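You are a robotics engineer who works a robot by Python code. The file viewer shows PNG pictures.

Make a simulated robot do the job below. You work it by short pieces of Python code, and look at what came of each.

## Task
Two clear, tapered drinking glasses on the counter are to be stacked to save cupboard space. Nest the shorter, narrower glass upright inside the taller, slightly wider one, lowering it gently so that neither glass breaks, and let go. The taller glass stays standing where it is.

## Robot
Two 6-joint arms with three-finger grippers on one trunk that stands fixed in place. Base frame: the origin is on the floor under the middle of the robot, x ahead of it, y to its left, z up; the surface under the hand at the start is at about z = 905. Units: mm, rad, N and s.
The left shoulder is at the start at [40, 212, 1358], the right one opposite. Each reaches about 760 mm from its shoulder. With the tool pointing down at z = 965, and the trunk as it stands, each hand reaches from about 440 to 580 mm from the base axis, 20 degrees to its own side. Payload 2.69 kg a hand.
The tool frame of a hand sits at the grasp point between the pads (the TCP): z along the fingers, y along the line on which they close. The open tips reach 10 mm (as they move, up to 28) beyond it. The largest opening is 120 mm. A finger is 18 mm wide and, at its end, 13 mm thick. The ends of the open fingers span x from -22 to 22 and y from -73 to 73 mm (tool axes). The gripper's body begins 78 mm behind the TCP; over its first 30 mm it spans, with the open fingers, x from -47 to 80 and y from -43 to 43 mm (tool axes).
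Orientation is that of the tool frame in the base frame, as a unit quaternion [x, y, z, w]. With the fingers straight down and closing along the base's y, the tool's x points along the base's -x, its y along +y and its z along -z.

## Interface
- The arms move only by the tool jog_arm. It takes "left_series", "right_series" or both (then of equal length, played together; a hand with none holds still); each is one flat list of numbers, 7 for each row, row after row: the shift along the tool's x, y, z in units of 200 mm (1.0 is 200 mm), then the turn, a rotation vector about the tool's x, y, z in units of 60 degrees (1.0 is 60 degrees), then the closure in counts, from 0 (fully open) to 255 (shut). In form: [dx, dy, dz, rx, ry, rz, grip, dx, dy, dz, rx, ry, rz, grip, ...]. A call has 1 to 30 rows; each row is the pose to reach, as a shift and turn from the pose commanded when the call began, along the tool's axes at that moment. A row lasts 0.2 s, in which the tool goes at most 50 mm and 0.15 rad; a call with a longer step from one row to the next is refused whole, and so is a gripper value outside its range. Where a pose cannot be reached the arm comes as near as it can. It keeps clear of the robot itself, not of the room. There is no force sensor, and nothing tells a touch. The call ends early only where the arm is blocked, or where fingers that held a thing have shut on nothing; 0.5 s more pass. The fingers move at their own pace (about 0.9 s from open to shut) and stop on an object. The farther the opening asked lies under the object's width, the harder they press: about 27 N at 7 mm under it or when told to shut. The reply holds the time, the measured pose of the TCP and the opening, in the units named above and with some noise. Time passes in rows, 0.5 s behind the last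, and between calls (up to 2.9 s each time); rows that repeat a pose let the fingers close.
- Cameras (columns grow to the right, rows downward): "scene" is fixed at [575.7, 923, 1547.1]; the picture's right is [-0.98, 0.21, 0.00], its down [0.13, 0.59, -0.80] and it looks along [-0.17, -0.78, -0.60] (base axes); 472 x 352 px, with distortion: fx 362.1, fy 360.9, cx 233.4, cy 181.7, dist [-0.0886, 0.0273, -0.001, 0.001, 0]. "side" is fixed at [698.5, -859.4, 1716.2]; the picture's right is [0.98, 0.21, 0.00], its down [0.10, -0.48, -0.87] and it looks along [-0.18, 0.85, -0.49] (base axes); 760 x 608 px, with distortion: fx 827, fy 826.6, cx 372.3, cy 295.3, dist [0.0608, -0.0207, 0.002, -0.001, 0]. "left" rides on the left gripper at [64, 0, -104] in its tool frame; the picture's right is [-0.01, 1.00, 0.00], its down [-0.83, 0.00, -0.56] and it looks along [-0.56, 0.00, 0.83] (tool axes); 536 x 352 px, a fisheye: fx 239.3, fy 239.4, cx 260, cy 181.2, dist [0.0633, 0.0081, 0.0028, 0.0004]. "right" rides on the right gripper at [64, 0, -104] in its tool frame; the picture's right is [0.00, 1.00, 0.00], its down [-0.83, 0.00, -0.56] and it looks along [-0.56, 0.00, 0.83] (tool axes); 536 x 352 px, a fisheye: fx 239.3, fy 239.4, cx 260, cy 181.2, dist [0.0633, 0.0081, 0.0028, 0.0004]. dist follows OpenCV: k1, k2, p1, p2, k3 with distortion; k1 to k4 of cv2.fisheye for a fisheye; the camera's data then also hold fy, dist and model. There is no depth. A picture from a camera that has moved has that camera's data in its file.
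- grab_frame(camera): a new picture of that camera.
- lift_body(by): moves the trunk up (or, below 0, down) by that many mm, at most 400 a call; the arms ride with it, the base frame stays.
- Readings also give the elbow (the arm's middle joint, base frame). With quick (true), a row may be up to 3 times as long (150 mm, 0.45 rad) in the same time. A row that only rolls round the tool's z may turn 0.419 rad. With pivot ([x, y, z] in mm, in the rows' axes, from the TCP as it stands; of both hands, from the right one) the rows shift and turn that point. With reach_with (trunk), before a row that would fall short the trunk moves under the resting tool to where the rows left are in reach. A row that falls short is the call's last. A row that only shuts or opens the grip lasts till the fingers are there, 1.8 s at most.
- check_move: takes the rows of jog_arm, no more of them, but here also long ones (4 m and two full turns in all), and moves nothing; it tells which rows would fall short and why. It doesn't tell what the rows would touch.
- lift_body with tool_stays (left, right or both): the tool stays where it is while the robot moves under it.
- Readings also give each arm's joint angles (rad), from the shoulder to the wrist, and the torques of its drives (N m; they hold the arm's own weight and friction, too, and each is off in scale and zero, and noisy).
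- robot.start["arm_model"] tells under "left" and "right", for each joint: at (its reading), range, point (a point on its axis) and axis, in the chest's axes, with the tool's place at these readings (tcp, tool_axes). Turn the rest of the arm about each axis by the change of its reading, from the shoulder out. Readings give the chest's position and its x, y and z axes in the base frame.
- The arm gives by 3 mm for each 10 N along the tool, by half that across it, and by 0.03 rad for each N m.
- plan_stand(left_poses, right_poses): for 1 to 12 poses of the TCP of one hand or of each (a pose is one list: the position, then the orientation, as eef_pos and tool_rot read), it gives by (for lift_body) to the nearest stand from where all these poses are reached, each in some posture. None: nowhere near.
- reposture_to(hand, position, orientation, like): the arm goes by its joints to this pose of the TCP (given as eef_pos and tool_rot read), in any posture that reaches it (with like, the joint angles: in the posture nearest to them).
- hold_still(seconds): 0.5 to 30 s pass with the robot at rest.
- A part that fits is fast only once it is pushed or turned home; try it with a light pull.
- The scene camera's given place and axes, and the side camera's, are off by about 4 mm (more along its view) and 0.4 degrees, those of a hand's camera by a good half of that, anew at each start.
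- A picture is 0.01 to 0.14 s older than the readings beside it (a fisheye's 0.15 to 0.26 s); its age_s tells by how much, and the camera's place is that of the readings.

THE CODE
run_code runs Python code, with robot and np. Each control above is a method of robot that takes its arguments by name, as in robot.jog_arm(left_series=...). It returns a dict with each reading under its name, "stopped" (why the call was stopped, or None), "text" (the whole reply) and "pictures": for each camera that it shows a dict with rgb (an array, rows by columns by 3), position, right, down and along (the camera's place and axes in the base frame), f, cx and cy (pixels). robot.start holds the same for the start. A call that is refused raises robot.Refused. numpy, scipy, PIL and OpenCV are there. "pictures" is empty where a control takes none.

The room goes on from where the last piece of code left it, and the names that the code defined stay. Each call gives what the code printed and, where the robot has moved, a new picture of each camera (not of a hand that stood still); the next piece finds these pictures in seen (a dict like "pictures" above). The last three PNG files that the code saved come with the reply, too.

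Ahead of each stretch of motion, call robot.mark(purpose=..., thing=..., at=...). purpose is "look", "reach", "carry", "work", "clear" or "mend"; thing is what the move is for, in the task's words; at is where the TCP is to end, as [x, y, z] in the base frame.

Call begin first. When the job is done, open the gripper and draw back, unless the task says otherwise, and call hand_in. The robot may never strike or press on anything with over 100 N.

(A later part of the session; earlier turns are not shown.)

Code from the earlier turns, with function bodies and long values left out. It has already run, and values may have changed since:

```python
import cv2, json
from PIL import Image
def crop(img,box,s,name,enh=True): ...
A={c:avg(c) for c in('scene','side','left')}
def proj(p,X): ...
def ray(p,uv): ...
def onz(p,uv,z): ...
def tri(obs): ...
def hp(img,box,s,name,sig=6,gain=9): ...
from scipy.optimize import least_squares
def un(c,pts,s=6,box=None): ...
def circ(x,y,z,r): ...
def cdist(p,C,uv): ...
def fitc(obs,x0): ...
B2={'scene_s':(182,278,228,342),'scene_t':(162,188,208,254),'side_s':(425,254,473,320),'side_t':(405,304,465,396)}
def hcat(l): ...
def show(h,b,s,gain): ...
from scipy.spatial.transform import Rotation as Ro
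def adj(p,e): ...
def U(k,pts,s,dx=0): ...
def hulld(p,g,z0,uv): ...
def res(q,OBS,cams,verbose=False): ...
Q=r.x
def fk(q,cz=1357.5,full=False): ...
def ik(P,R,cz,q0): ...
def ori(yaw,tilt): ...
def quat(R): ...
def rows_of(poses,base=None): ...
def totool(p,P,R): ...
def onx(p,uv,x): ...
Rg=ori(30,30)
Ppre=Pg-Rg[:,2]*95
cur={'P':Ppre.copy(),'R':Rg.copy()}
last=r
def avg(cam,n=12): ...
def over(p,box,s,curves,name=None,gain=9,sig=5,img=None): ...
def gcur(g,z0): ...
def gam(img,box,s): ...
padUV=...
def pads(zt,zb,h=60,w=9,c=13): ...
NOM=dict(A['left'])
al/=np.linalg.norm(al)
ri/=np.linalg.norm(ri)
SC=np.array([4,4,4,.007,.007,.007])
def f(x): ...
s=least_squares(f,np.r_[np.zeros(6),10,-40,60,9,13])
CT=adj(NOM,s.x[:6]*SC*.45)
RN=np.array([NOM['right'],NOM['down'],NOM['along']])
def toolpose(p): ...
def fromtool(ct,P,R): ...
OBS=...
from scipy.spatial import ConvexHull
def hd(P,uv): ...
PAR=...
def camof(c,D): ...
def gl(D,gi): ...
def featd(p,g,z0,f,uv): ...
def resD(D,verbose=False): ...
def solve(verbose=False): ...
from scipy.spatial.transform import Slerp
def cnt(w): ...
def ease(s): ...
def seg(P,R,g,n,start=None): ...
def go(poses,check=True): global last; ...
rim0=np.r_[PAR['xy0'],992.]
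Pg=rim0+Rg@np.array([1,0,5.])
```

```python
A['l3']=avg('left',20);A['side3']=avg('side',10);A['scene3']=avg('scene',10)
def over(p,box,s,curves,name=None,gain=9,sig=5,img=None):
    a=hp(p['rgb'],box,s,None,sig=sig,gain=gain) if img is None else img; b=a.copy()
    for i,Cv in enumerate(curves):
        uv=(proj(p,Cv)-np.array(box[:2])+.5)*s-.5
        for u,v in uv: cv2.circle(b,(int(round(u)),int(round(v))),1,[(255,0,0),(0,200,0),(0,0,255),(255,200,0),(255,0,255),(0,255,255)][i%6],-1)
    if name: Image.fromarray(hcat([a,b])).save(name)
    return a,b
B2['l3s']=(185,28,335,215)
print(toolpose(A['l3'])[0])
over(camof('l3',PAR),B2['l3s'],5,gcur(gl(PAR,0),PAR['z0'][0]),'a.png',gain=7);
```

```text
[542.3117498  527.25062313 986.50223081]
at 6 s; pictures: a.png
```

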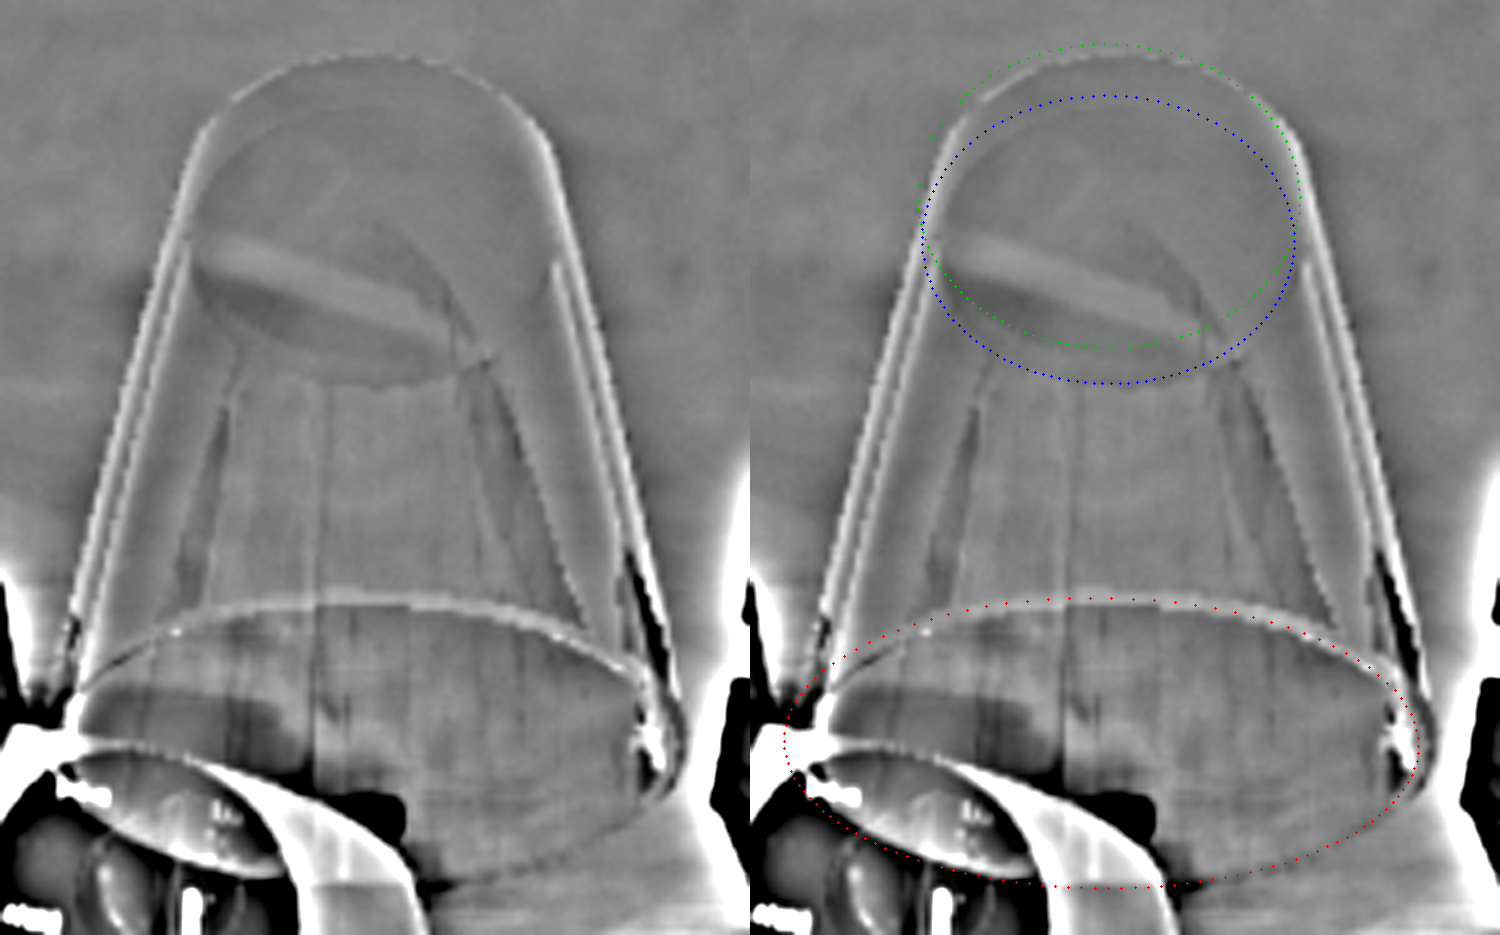

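```python
CMD={'l2':(Ppre.copy(),Rg.copy()),'l3':(Pg.copy(),Rg.copy())}
OBS+=[('l3',0,'rim',U('l3s',[(85,688),(120,660),(170,634),(240,612),(350,598),(450,604),(520,618),(580,638),(635,670),(672,715),(676,760),(655,797),(600,838),(520,868),(440,886),(62,785)],5)),
('l3',0,'bot',U('l3s',[(205,130),(240,94),(300,66),(370,55),(440,66),(505,97),(542,135)],5)),
('l3',0,'floor',U('l3s',[(200,300),(240,345),(320,381),(380,387),(440,380),(490,358),(535,305)],5)),
('l3',0,'wall',U('l3s',[(186,160),(152,280),(122,400),(96,500),(70,605),(560,160),(590,290),(618,410),(642,520),(667,630)],5))]
go([(Pg,Rg,cnt(w)) for w in (76,70,65,58.5)]);
```

```text
stopped None t 7.5 pos [542.1, 527.3, 987.2] err [-2.1  1.5  0. ] rot err [-0.003 -0.    -0.005] w 62.0 g 131.0
 q [0.757, 0.581, 0.0, 0.84, 0.337, -1.157, 0.155] tau [11.94, 8.23, 0.29, 5.7, -0.05, 0.66, 0.0] chest [0.2, 0.9, 1337.0]
at 8 s; pictures: scene, left, side
```

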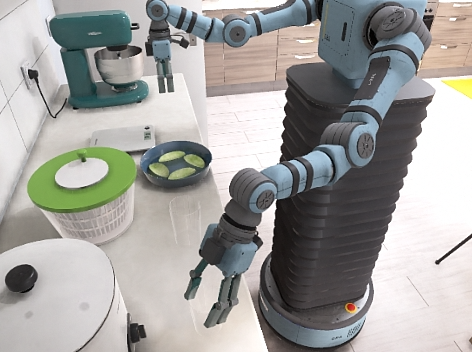

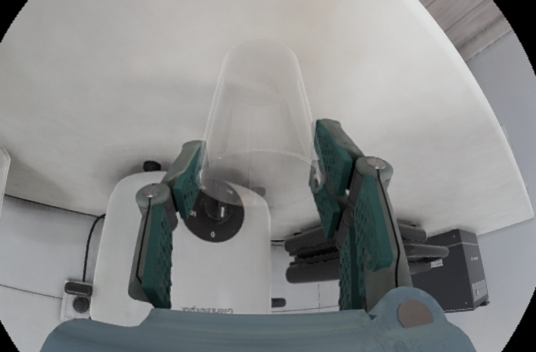

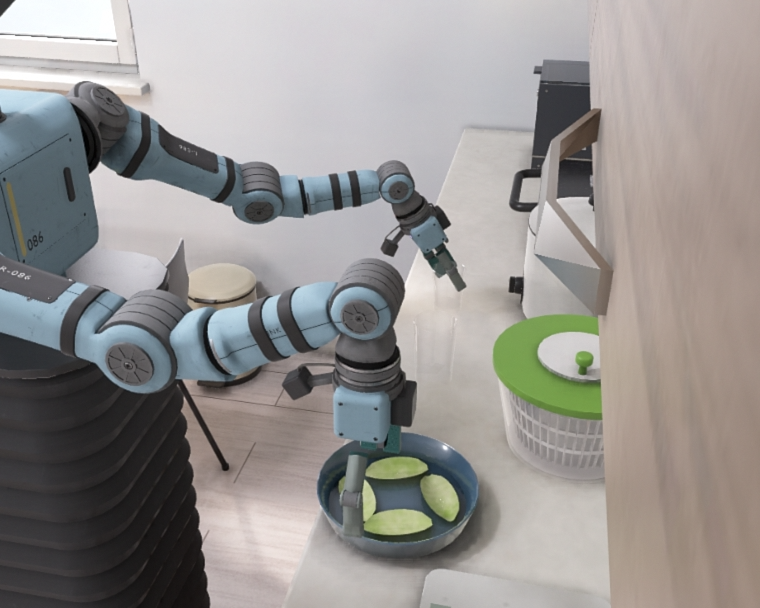

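```python
A['l4']=avg('left',10)
Rd=ori(10,0)
ok=True
for P in ([515,416,1040],[515,416,990],[515,416,1110],[515,416,1120],[537,350,1120],[552,285,1120],[552,285,1126],[552,285,1000],[556,285,995]):
    t=robot.check_move(left_series=rows_of([([520,430,1050],Rd,cur['g']),(P,Rd,cur['g'])]))['text'];print(P,t)
    if P[2]<1115: ok&='every row' in t
from scipy.interpolate import CubicSpline, PchipInterpolator
def bez(ctrl,n,R1,gs=None):
    ctrl=np.array(ctrl,float);from math import comb
    k=len(ctrl)-1;u=np.linspace(0,1,400)
    Bz=sum(comb(k,i)*(u**i*(1-u)**(k-i))[:,None]*ctrl[i] for i in range(k+1))
    L=np.r_[0,np.cumsum(np.linalg.norm(np.diff(Bz,axis=0),axis=1))];L/=L[-1]
    sl=Slerp([0,1],Ro.from_matrix([cur['R'],R1]));out=[]
    for i in range(1,n+1):
        s=ease(i/n);out.append((np.array([np.interp(s,L,Bz[:,j]) for j in range(3)]),sl(s).as_matrix(),cur['g'] if gs is None else gs[i-1]))
    return out
Rs=ori(18,30); Ps=np.array([514.,420,992])+Rs@np.array([1,0,5.])
if ok:
    robot.mark(purpose='carry',thing='the shorter glass',at=Ps.tolist())
    up=np.array([0,0,1.])
    go(bez([Pg,Pg+35*up,Ps+35*up,Ps+10*up],11,Rs));
```

```text
[515, 416, 1040] every row is in reach
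[515, 416, 990] every row is in reach
[515, 416, 1110] every row is in reach
[515, 416, 1120] every row is in reach
[537, 350, 1120] every row is in reach
[552, 285, 1120] every row is in reach
[552, 285, 1126] every row is in reach
[552, 285, 1000] every row is in reach
[556, 285, 995] every row is in reach
stopped stopped in row 10 (left hand): the held thing left the tool; the commanded pose is now the measured one t 9.9 pos [519.7, 433.3, 1011.3] err [ 4.1 12.8 14.1] rot err [ 0.011 -0.013  0.027] w 55.1 g 131.0
 q [0.499, 0.548, 0.0, 1.456, 0.372, -1.45, 0.255] tau [11.46, 7.57, 0.33, 4.89, -0.07, 0.81, -0.1] chest [1.6, 1.5, 1336.5]
at 10 s; pictures: scene, left, side
```

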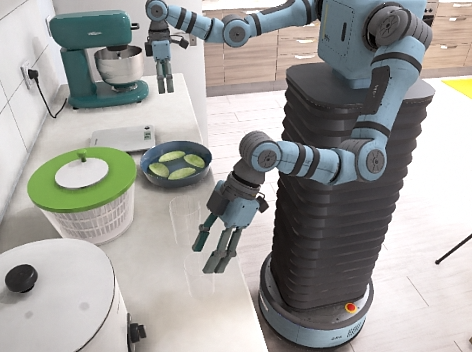

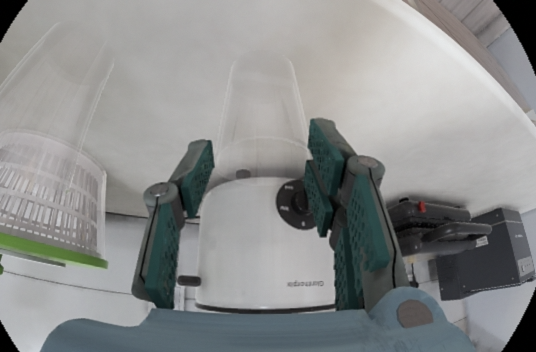

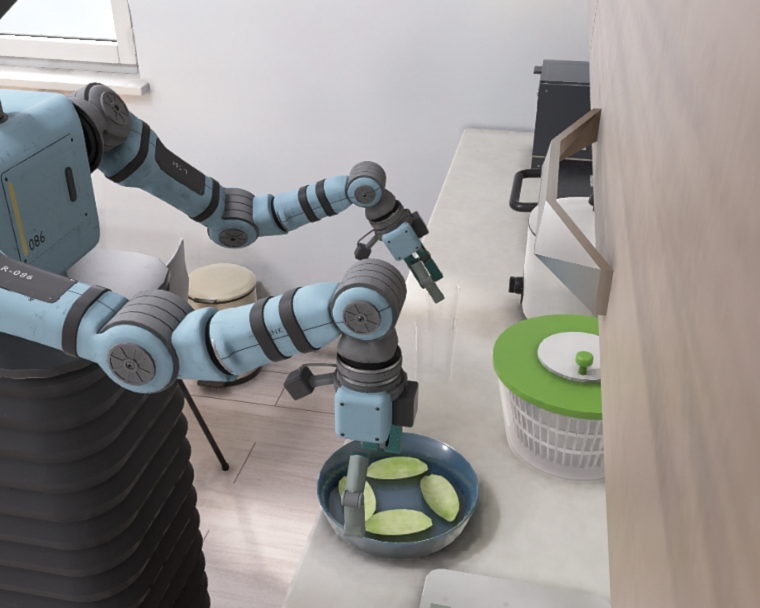

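```python
print(last['text'])
cur.update(P=np.array(last['left_eef_pos']),R=Ro.from_quat(last['left_tool_rot']).as_matrix())
A['l5']=avg('left',25);A['side5']=avg('side',25);A['scene5']=avg('scene',25)
B2['l5s']=(175,35,345,235)
Image.fromarray(hcat([hp(A['l5']['rgb'],B2['l5s'],5,None,5,8),gam(A['l5']['rgb'],B2['l5s'],5)])).save('a.png')
B2['side5']=(400,245,480,355);B2['scene5']=(165,215,245,325)
Image.fromarray(hcat([hp(A['side5']['rgb'],B2['side5'],8,None,3,10),crop(A['side5']['rgb'],B2['side5'],8,'b.png')])).save('b.png')
Image.fromarray(hcat([hp(A['scene5']['rgb'],B2['scene5'],8,None,3,10),crop(A['scene5']['rgb'],B2['scene5'],8,'c.png')])).save('c.png')
```

```text
clock: 9.9
left_eef_pos: [519.7, 433.3, 1011.3]
left_tool_rot: [-0.163, 0.95, 0.048, 0.262]
left_width: 55.1
left_joint angles: [0.499, 0.548, 0.0, 1.456, 0.372, -1.45, 0.255]
left_joint torques: [11.46, 7.57, 0.33, 4.89, -0.07, 0.81, -0.1]
left_elbow: [183.7, 364.7, 1131.8]
right_eef_pos: [553.1, -211.3, 1115.3]
right_tool_rot: [0.001, 1.0, 0.0, -0.001]
right_width: 119.9
right_joint angles: [1.21, 0.0, 0.0, 0.801, 0.0, -2.011, 0.0]
right_joint torques: [16.08, -0.57, -0.62, 6.39, -0.23, 0.25, 0.24]
right_elbow: [325.2, -211.3, 1260.0]
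left joints allow a turn about the tool's z of: [3.142, -2.618]
trunk travel left (down, up): [-463.0, 35.0]
chest position: [1.6, 1.5, 1336.5]
chest axes: [[1.0, -0.0001, -0.0011], [0.0001, 1.0, -0.0006], [0.0011, 0.0006, 1.0]]
stopped in row 10 (left hand): the held thing left the tool; the commanded pose is now the measured one
at 10 s; pictures: a.png, b.png, c.png
```

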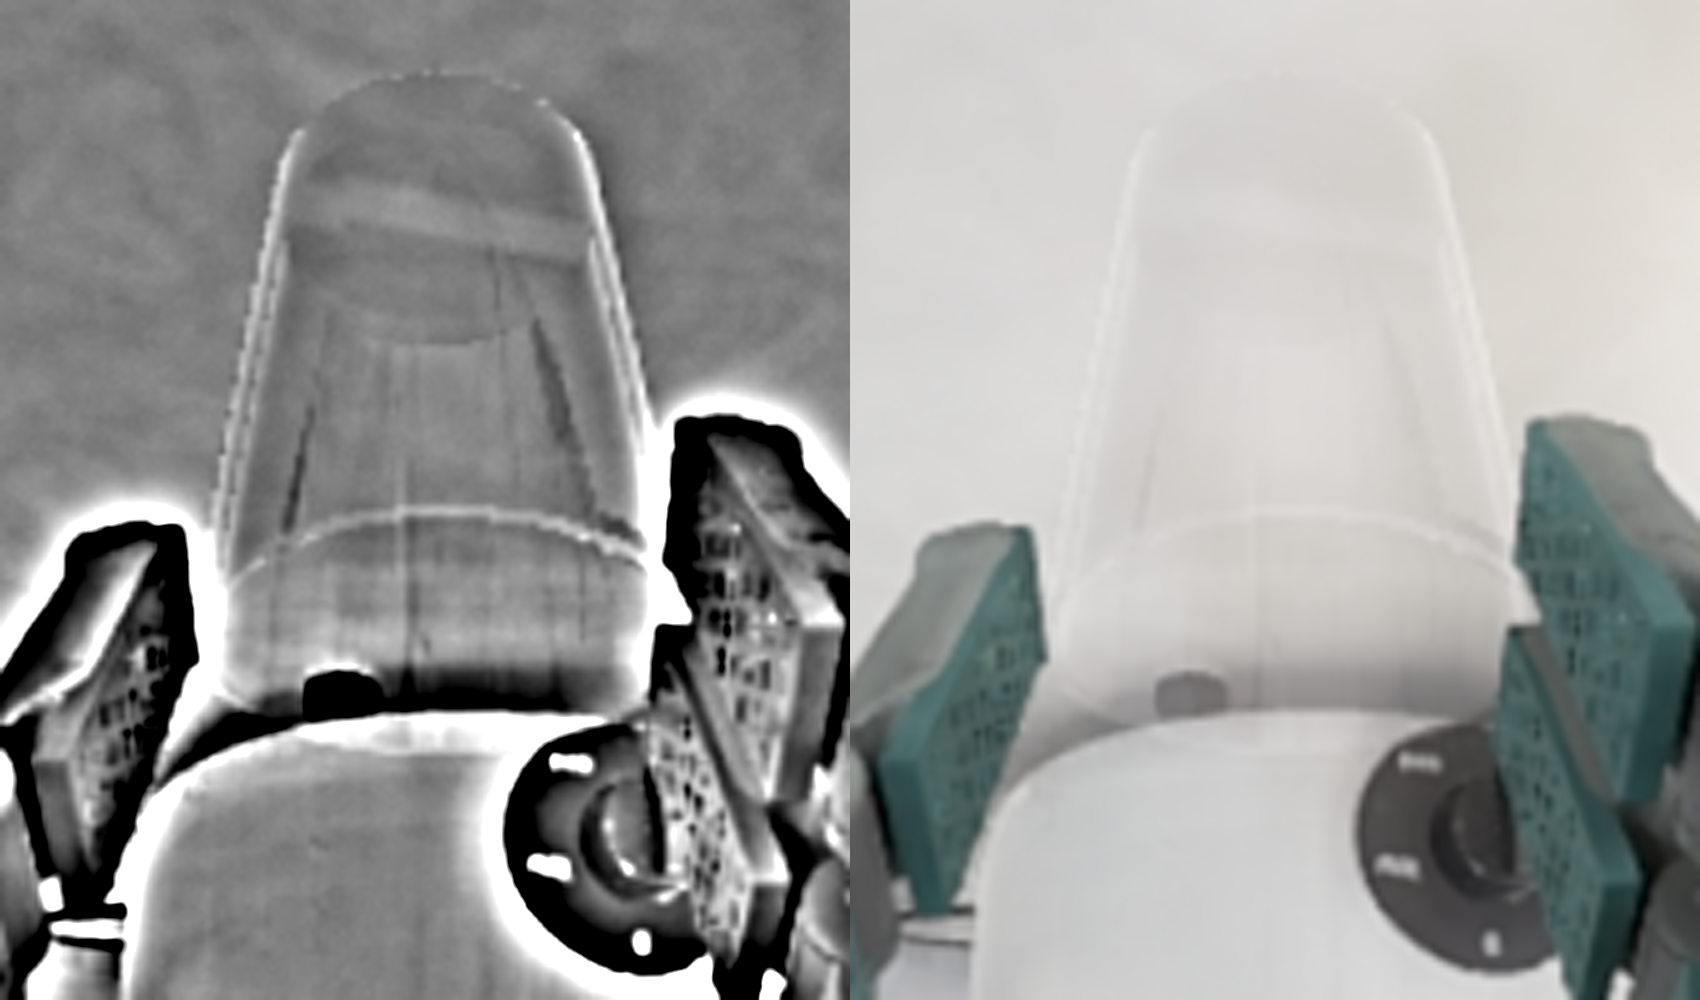

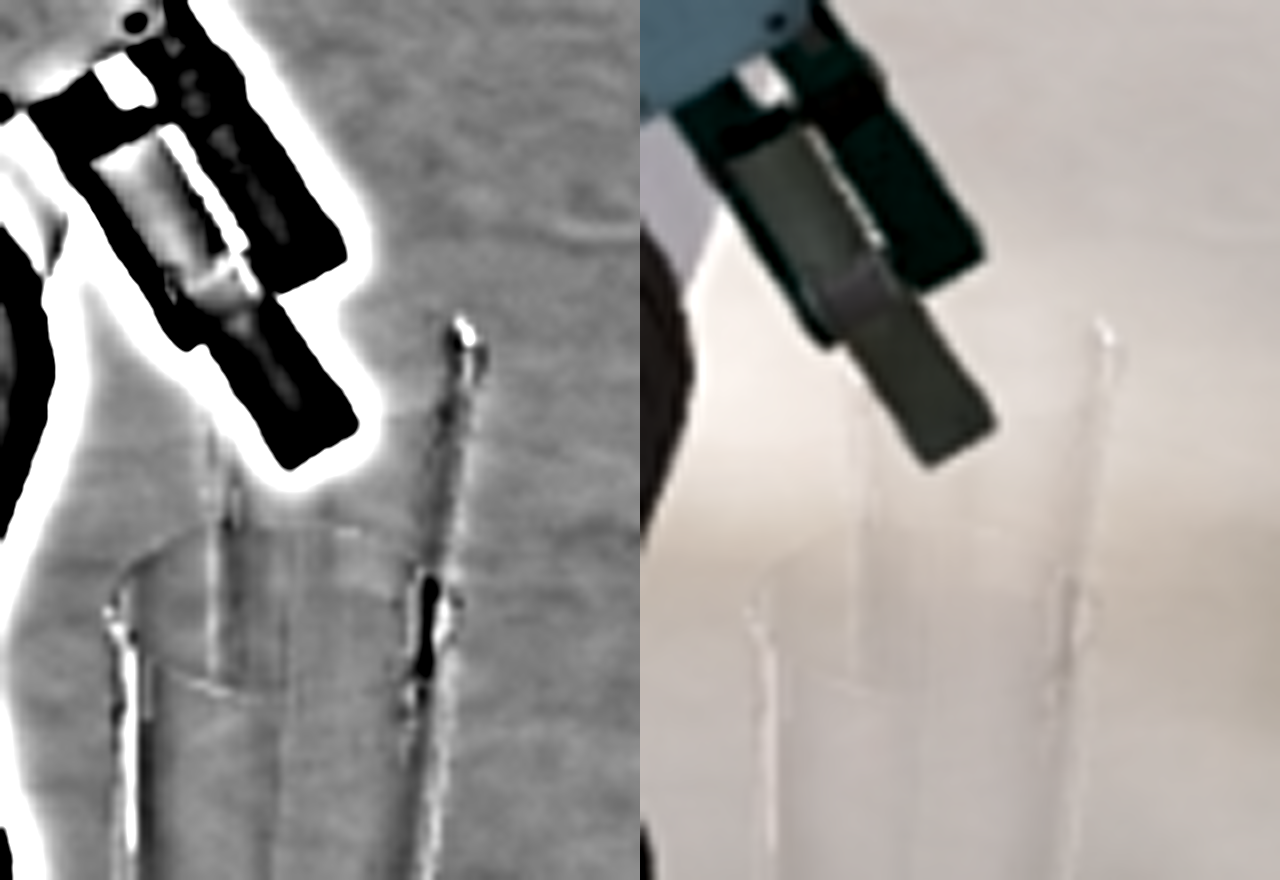

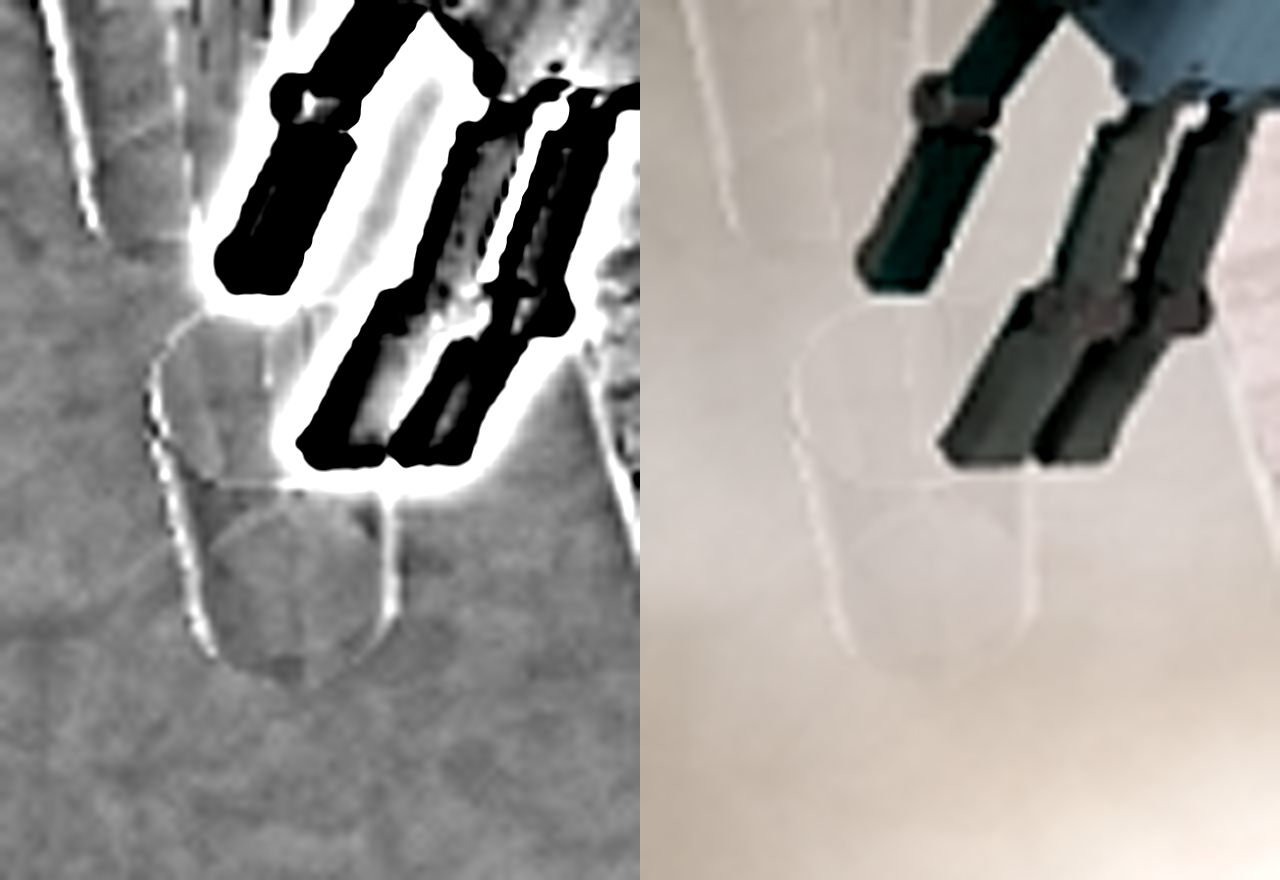

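```python
B2['l5t']=(0,10,130,190)
OBS+=[('l5',2,'rim',U('l5s',[(232,585),(270,555),(330,528),(400,514),(460,513),(530,521),(590,540),(640,562),(225,690),(255,710)],5)),
('l5',2,'bot',U('l5s',[(305,125),(335,100),(380,80),(440,72),(490,78),(543,102),(572,128)],5)),
('l5',2,'floor',U('l5s',[(335,320),(380,341),(440,346),(490,337),(530,318)],5)),
('l5',2,'wall',U('l5s',[(283,150),(255,260),(232,380),(213,490),(593,150),(620,270),(645,380)],5)),
('scene5',2,'rim',U('scene5',[(152,400),(162,355),(185,325),(165,440),(230,484),(280,484),(325,305)],8)),
('scene5',2,'bot',U('scene5',[(215,660),(250,681),(300,685),(350,662),(385,628)],8)),
('scene5',2,'wall',U('scene5',[(165,510),(188,620),(402,520),(400,600)],8)),
('side5',2,'rim',U('side5',[(463,330),(482,355)],8)),
('side5',2,'wall',U('side5',[(470,450),(458,540),(205,470),(208,560)],8))]
PAR['xy2']=np.array([540.,440]);PAR['v_l3']=np.zeros(6);PAR['v_l5']=np.zeros(6)
def camof(c,D):
    if c.startswith('scene'): return adj(A[c],D['scene']*SC)
    if c.startswith('side'): return adj(A[c],D['side']*SC)
    q=fromtool(adj(NOM,D['mount']*SC*.5),*toolpose(A[c])); q['rgb']=A[c]['rgb']
    return adj(q,D.get('v_'+c,np.zeros(6))*np.array([1,1,1,.003,.003,.003]))
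solve()
print('dist from shoulder',np.linalg.norm(PAR['xy2']-[40,212]))
print('rim centre in tool',cur['R'].T@(np.r_[PAR['xy2'],992]-cur['P']))
for p in [(9,-27.5,27),(-9,-27.5,27),(22,27.5,27),(4,27.5,27),(-4,27.5,27),(-22,27.5,27)]:
    W=cur['P']+cur['R']@p;print(p,W.round(1),np.linalg.norm(W[:2]-PAR['xy2']).round(1))
over(camof('l5',PAR),B2['l5s'],4,gcur(gl(PAR,2),PAR['z0'][0]),'a.png',gain=7)
over(camof('l5',PAR),B2['l5t'],6,gcur(gl(PAR,1),PAR['z0'][0]),'b.png',gain=7)
Image.fromarray(hcat([gam(A['l4']['rgb'],(160,100,370,250),4),gam(A['l5']['rgb'],(160,100,370,250),4)])).save('c.png')
```

```text
sdim [85.46 31.7  27.09  7.18] +- [0.5 0.2 0.2 0.5]
tdim [110.52  35.81  31.19   8.18] +- [0.7 0.2 0.4 0.8]
xy0 [543.42 526.31] +- [1.1 0.9]
xy1 [551.64 289.57] +- [1.2 0.9]
z0 [905.91] +- [1.5]
scene [ 0.85 -0.18 -0.93 -0.83  0.01 -1.14] +- [0.7 0.6 0.7 0.4 0.5 0.4]
side [ 0.44  0.41 -0.38 -0.8   0.56  0.29] +- [0.9 0.9 0.9 0.3 0.6 0.4]
mount [-0.24  0.36  1.58  0.11  0.59 -0.92] +- [0.3 0.2 0.7 0.6 0.7 0.6]
pad [  6.91 -40.11  60.41   8.63  12.87] +- [1.6 1.5 0.5 0.2 0.2]
v_left [ 0.1  -0.48  0.61 -0.24 -0.07 -0.76] +- [0.9 1.  1.  0.8 0.8 0.9]
v_l2 [-0.13  1.16  0.22  0.44  0.03  0.85] +- [0.7 0.8 0.7 0.7 0.7 0.9]
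xy2 [542.63 444.27] +- [1.1 0.9]
v_l3 [-0.03 -0.63  0.71 -0.84  0.56 -0.17] +- [0.7 0.8 0.7 0.8 0.7 1. ]
v_l5 [-0.23  0.07 -3.06  1.36 -1.06  0.06] +- [0.7 0.8 0.8 1.  0.9 1. ]
dist from shoulder 553.7005813817851
rim centre in tool [-11.77395108   2.5493651   29.55340268]
(9, -27.5, 27) [534.6 409.6 983.4] 35.6
(-9, -27.5, 27) [549.2 414.7 992.6] 30.3
(22, 27.5, 27) [505.7 457.7 977. ] 39.3
(4, 27.5, 27) [520.3 462.8 986.2] 29.1
(-4, 27.5, 27) [526.7 465.1 990.3] 26.2
(-22, 27.5, 27) [541.3 470.2 999.6] 26.0
at 10 s; pictures: a.png, b.png, c.png
```

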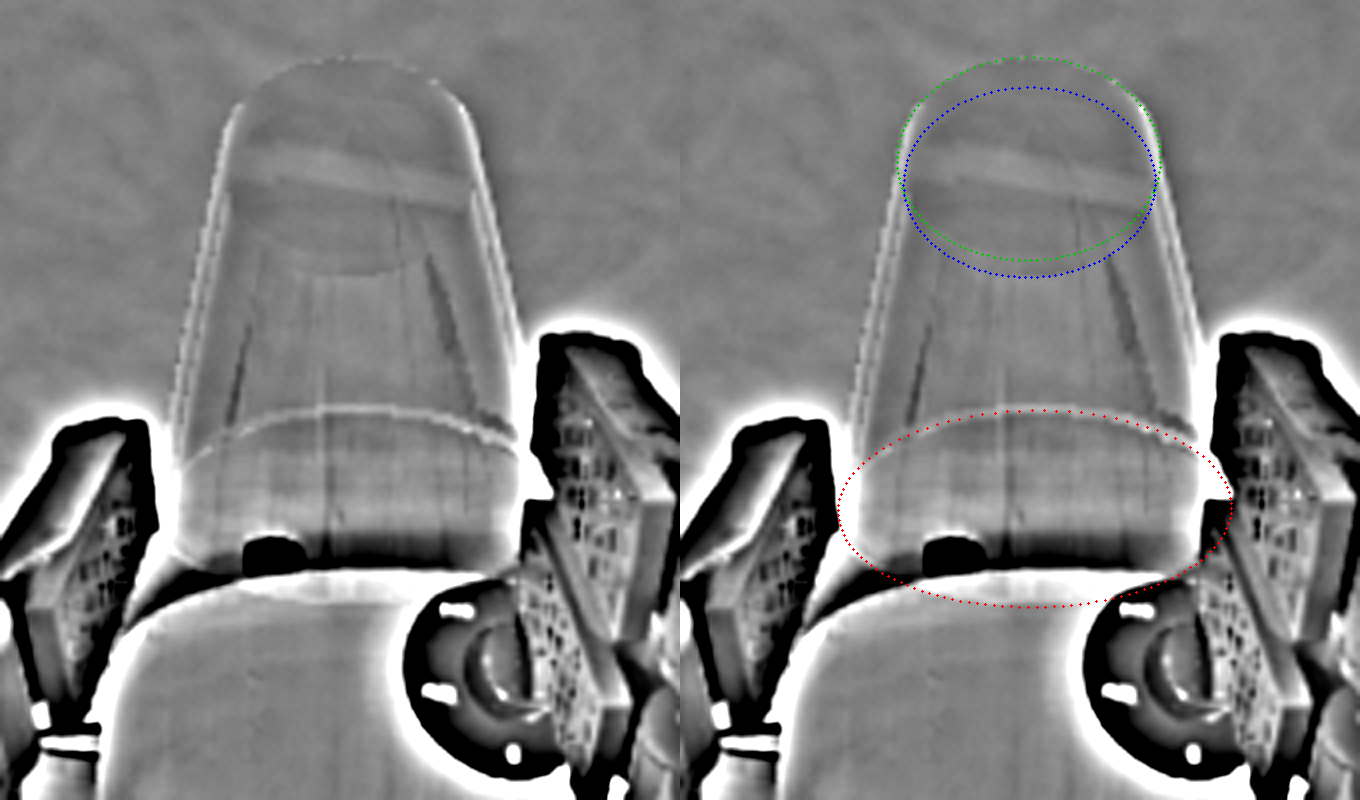

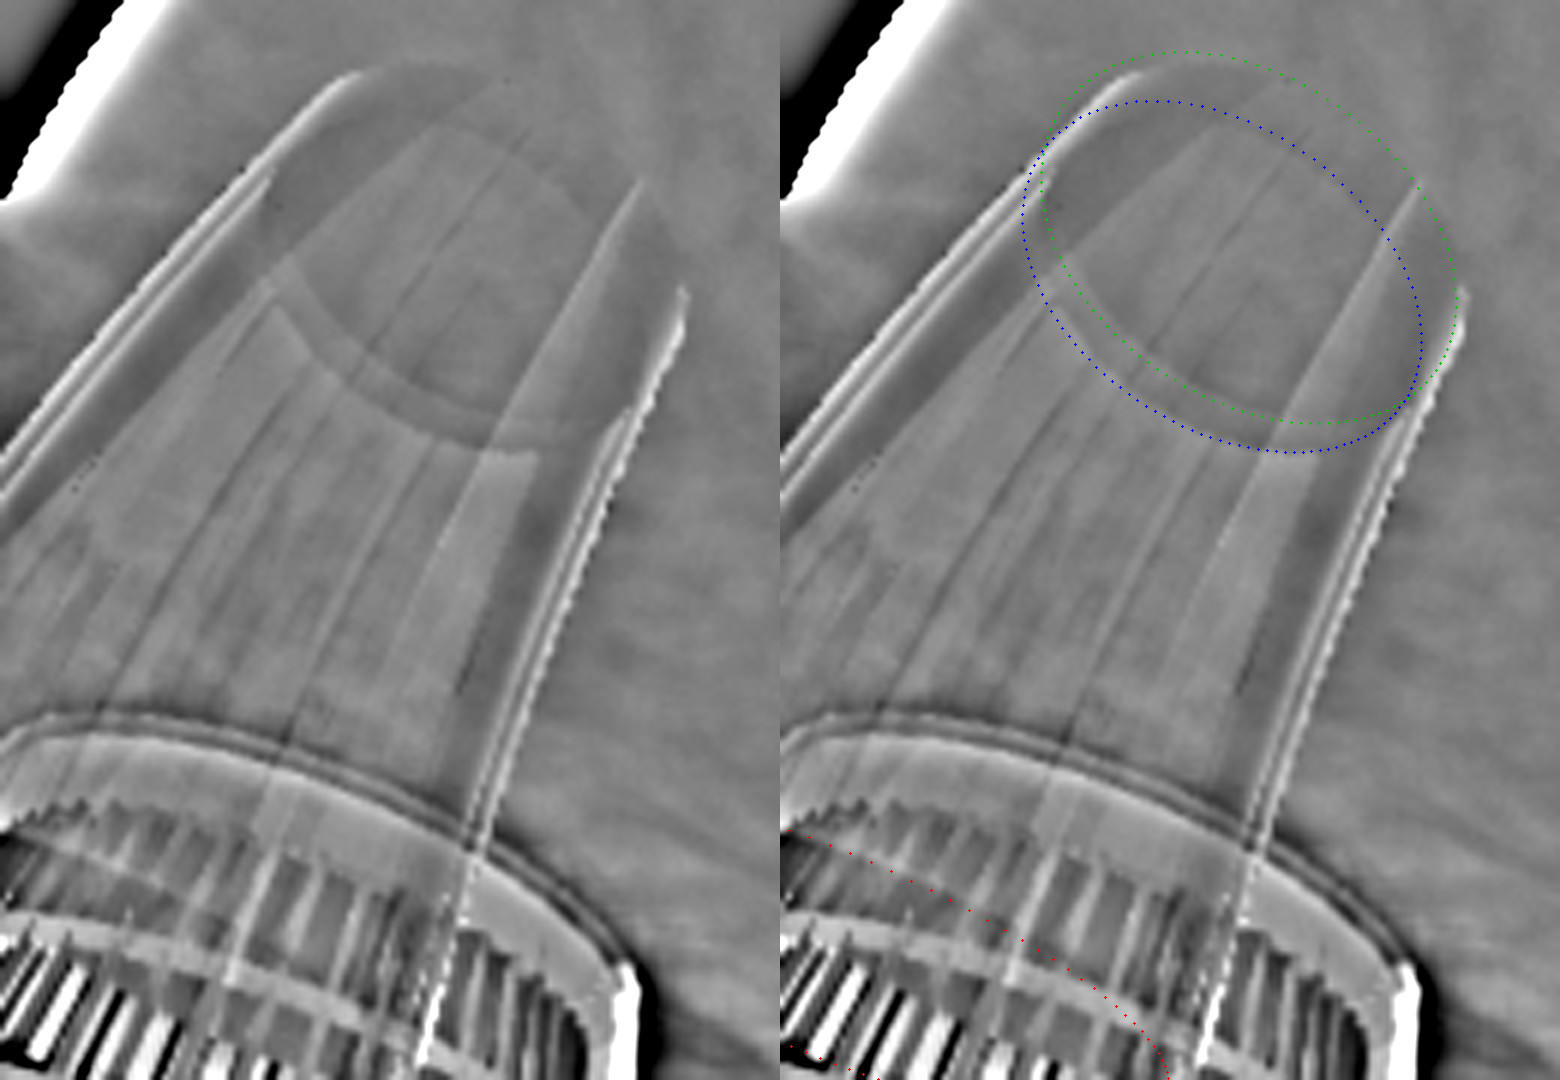

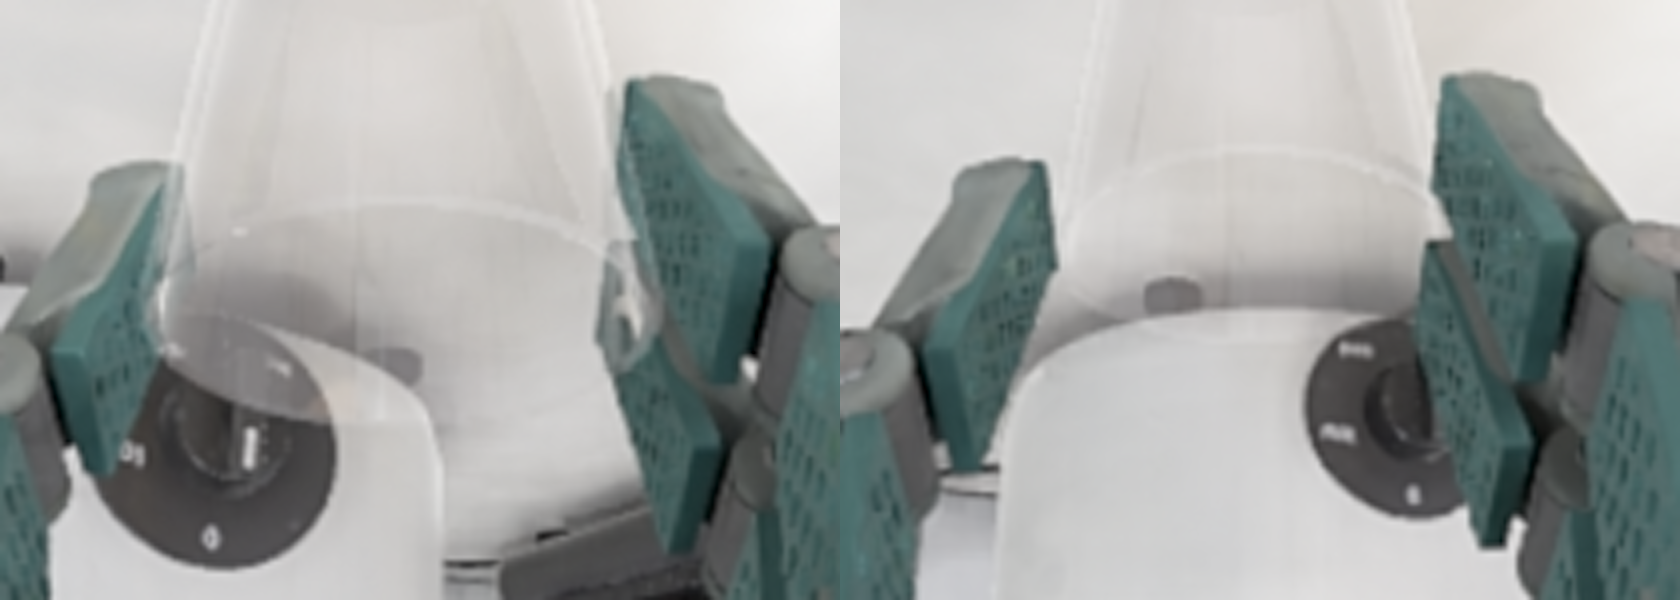

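```python
P1=cur['P']+np.array([0,0,3.])
robot.mark(purpose='mend',thing='the shorter glass',at=P1.tolist())
go([(P1,cur['R'],cnt(64)),(P1,cur['R'],cnt(84))])
A['l6']=avg('left',25);A['side6']=avg('side',20);A['scene6']=avg('scene',20)
over(camof('l6',PAR),B2['l5s'],5,gcur(gl(PAR,2),PAR['z0'][0]),'a.png',gain=7)
over(camof('l6',PAR),B2['l5t'],6,gcur(gl(PAR,1),PAR['z0'][0]),'b.png',gain=7)
over(camof('scene6',PAR),B2['scene5'],8,gcur(gl(PAR,2),PAR['z0'][0]),'c.png',gain=9,sig=3);
```

```text
stopped None t 10.8 pos [519.0, 432.6, 1016.0] err [-0.7 -0.7  1.7] rot err [-0.002  0.008  0.002] w 84.0 g 76.0
 q [0.511, 0.55, 0.0, 1.454, 0.375, -1.468, 0.251] tau [11.45, 8.35, 0.3, 4.96, -0.21, 0.65, -0.07] chest [0.3, -0.2, 1336.2]
at 11 s; pictures: scene, left, side, a.png, b.png, c.png
```

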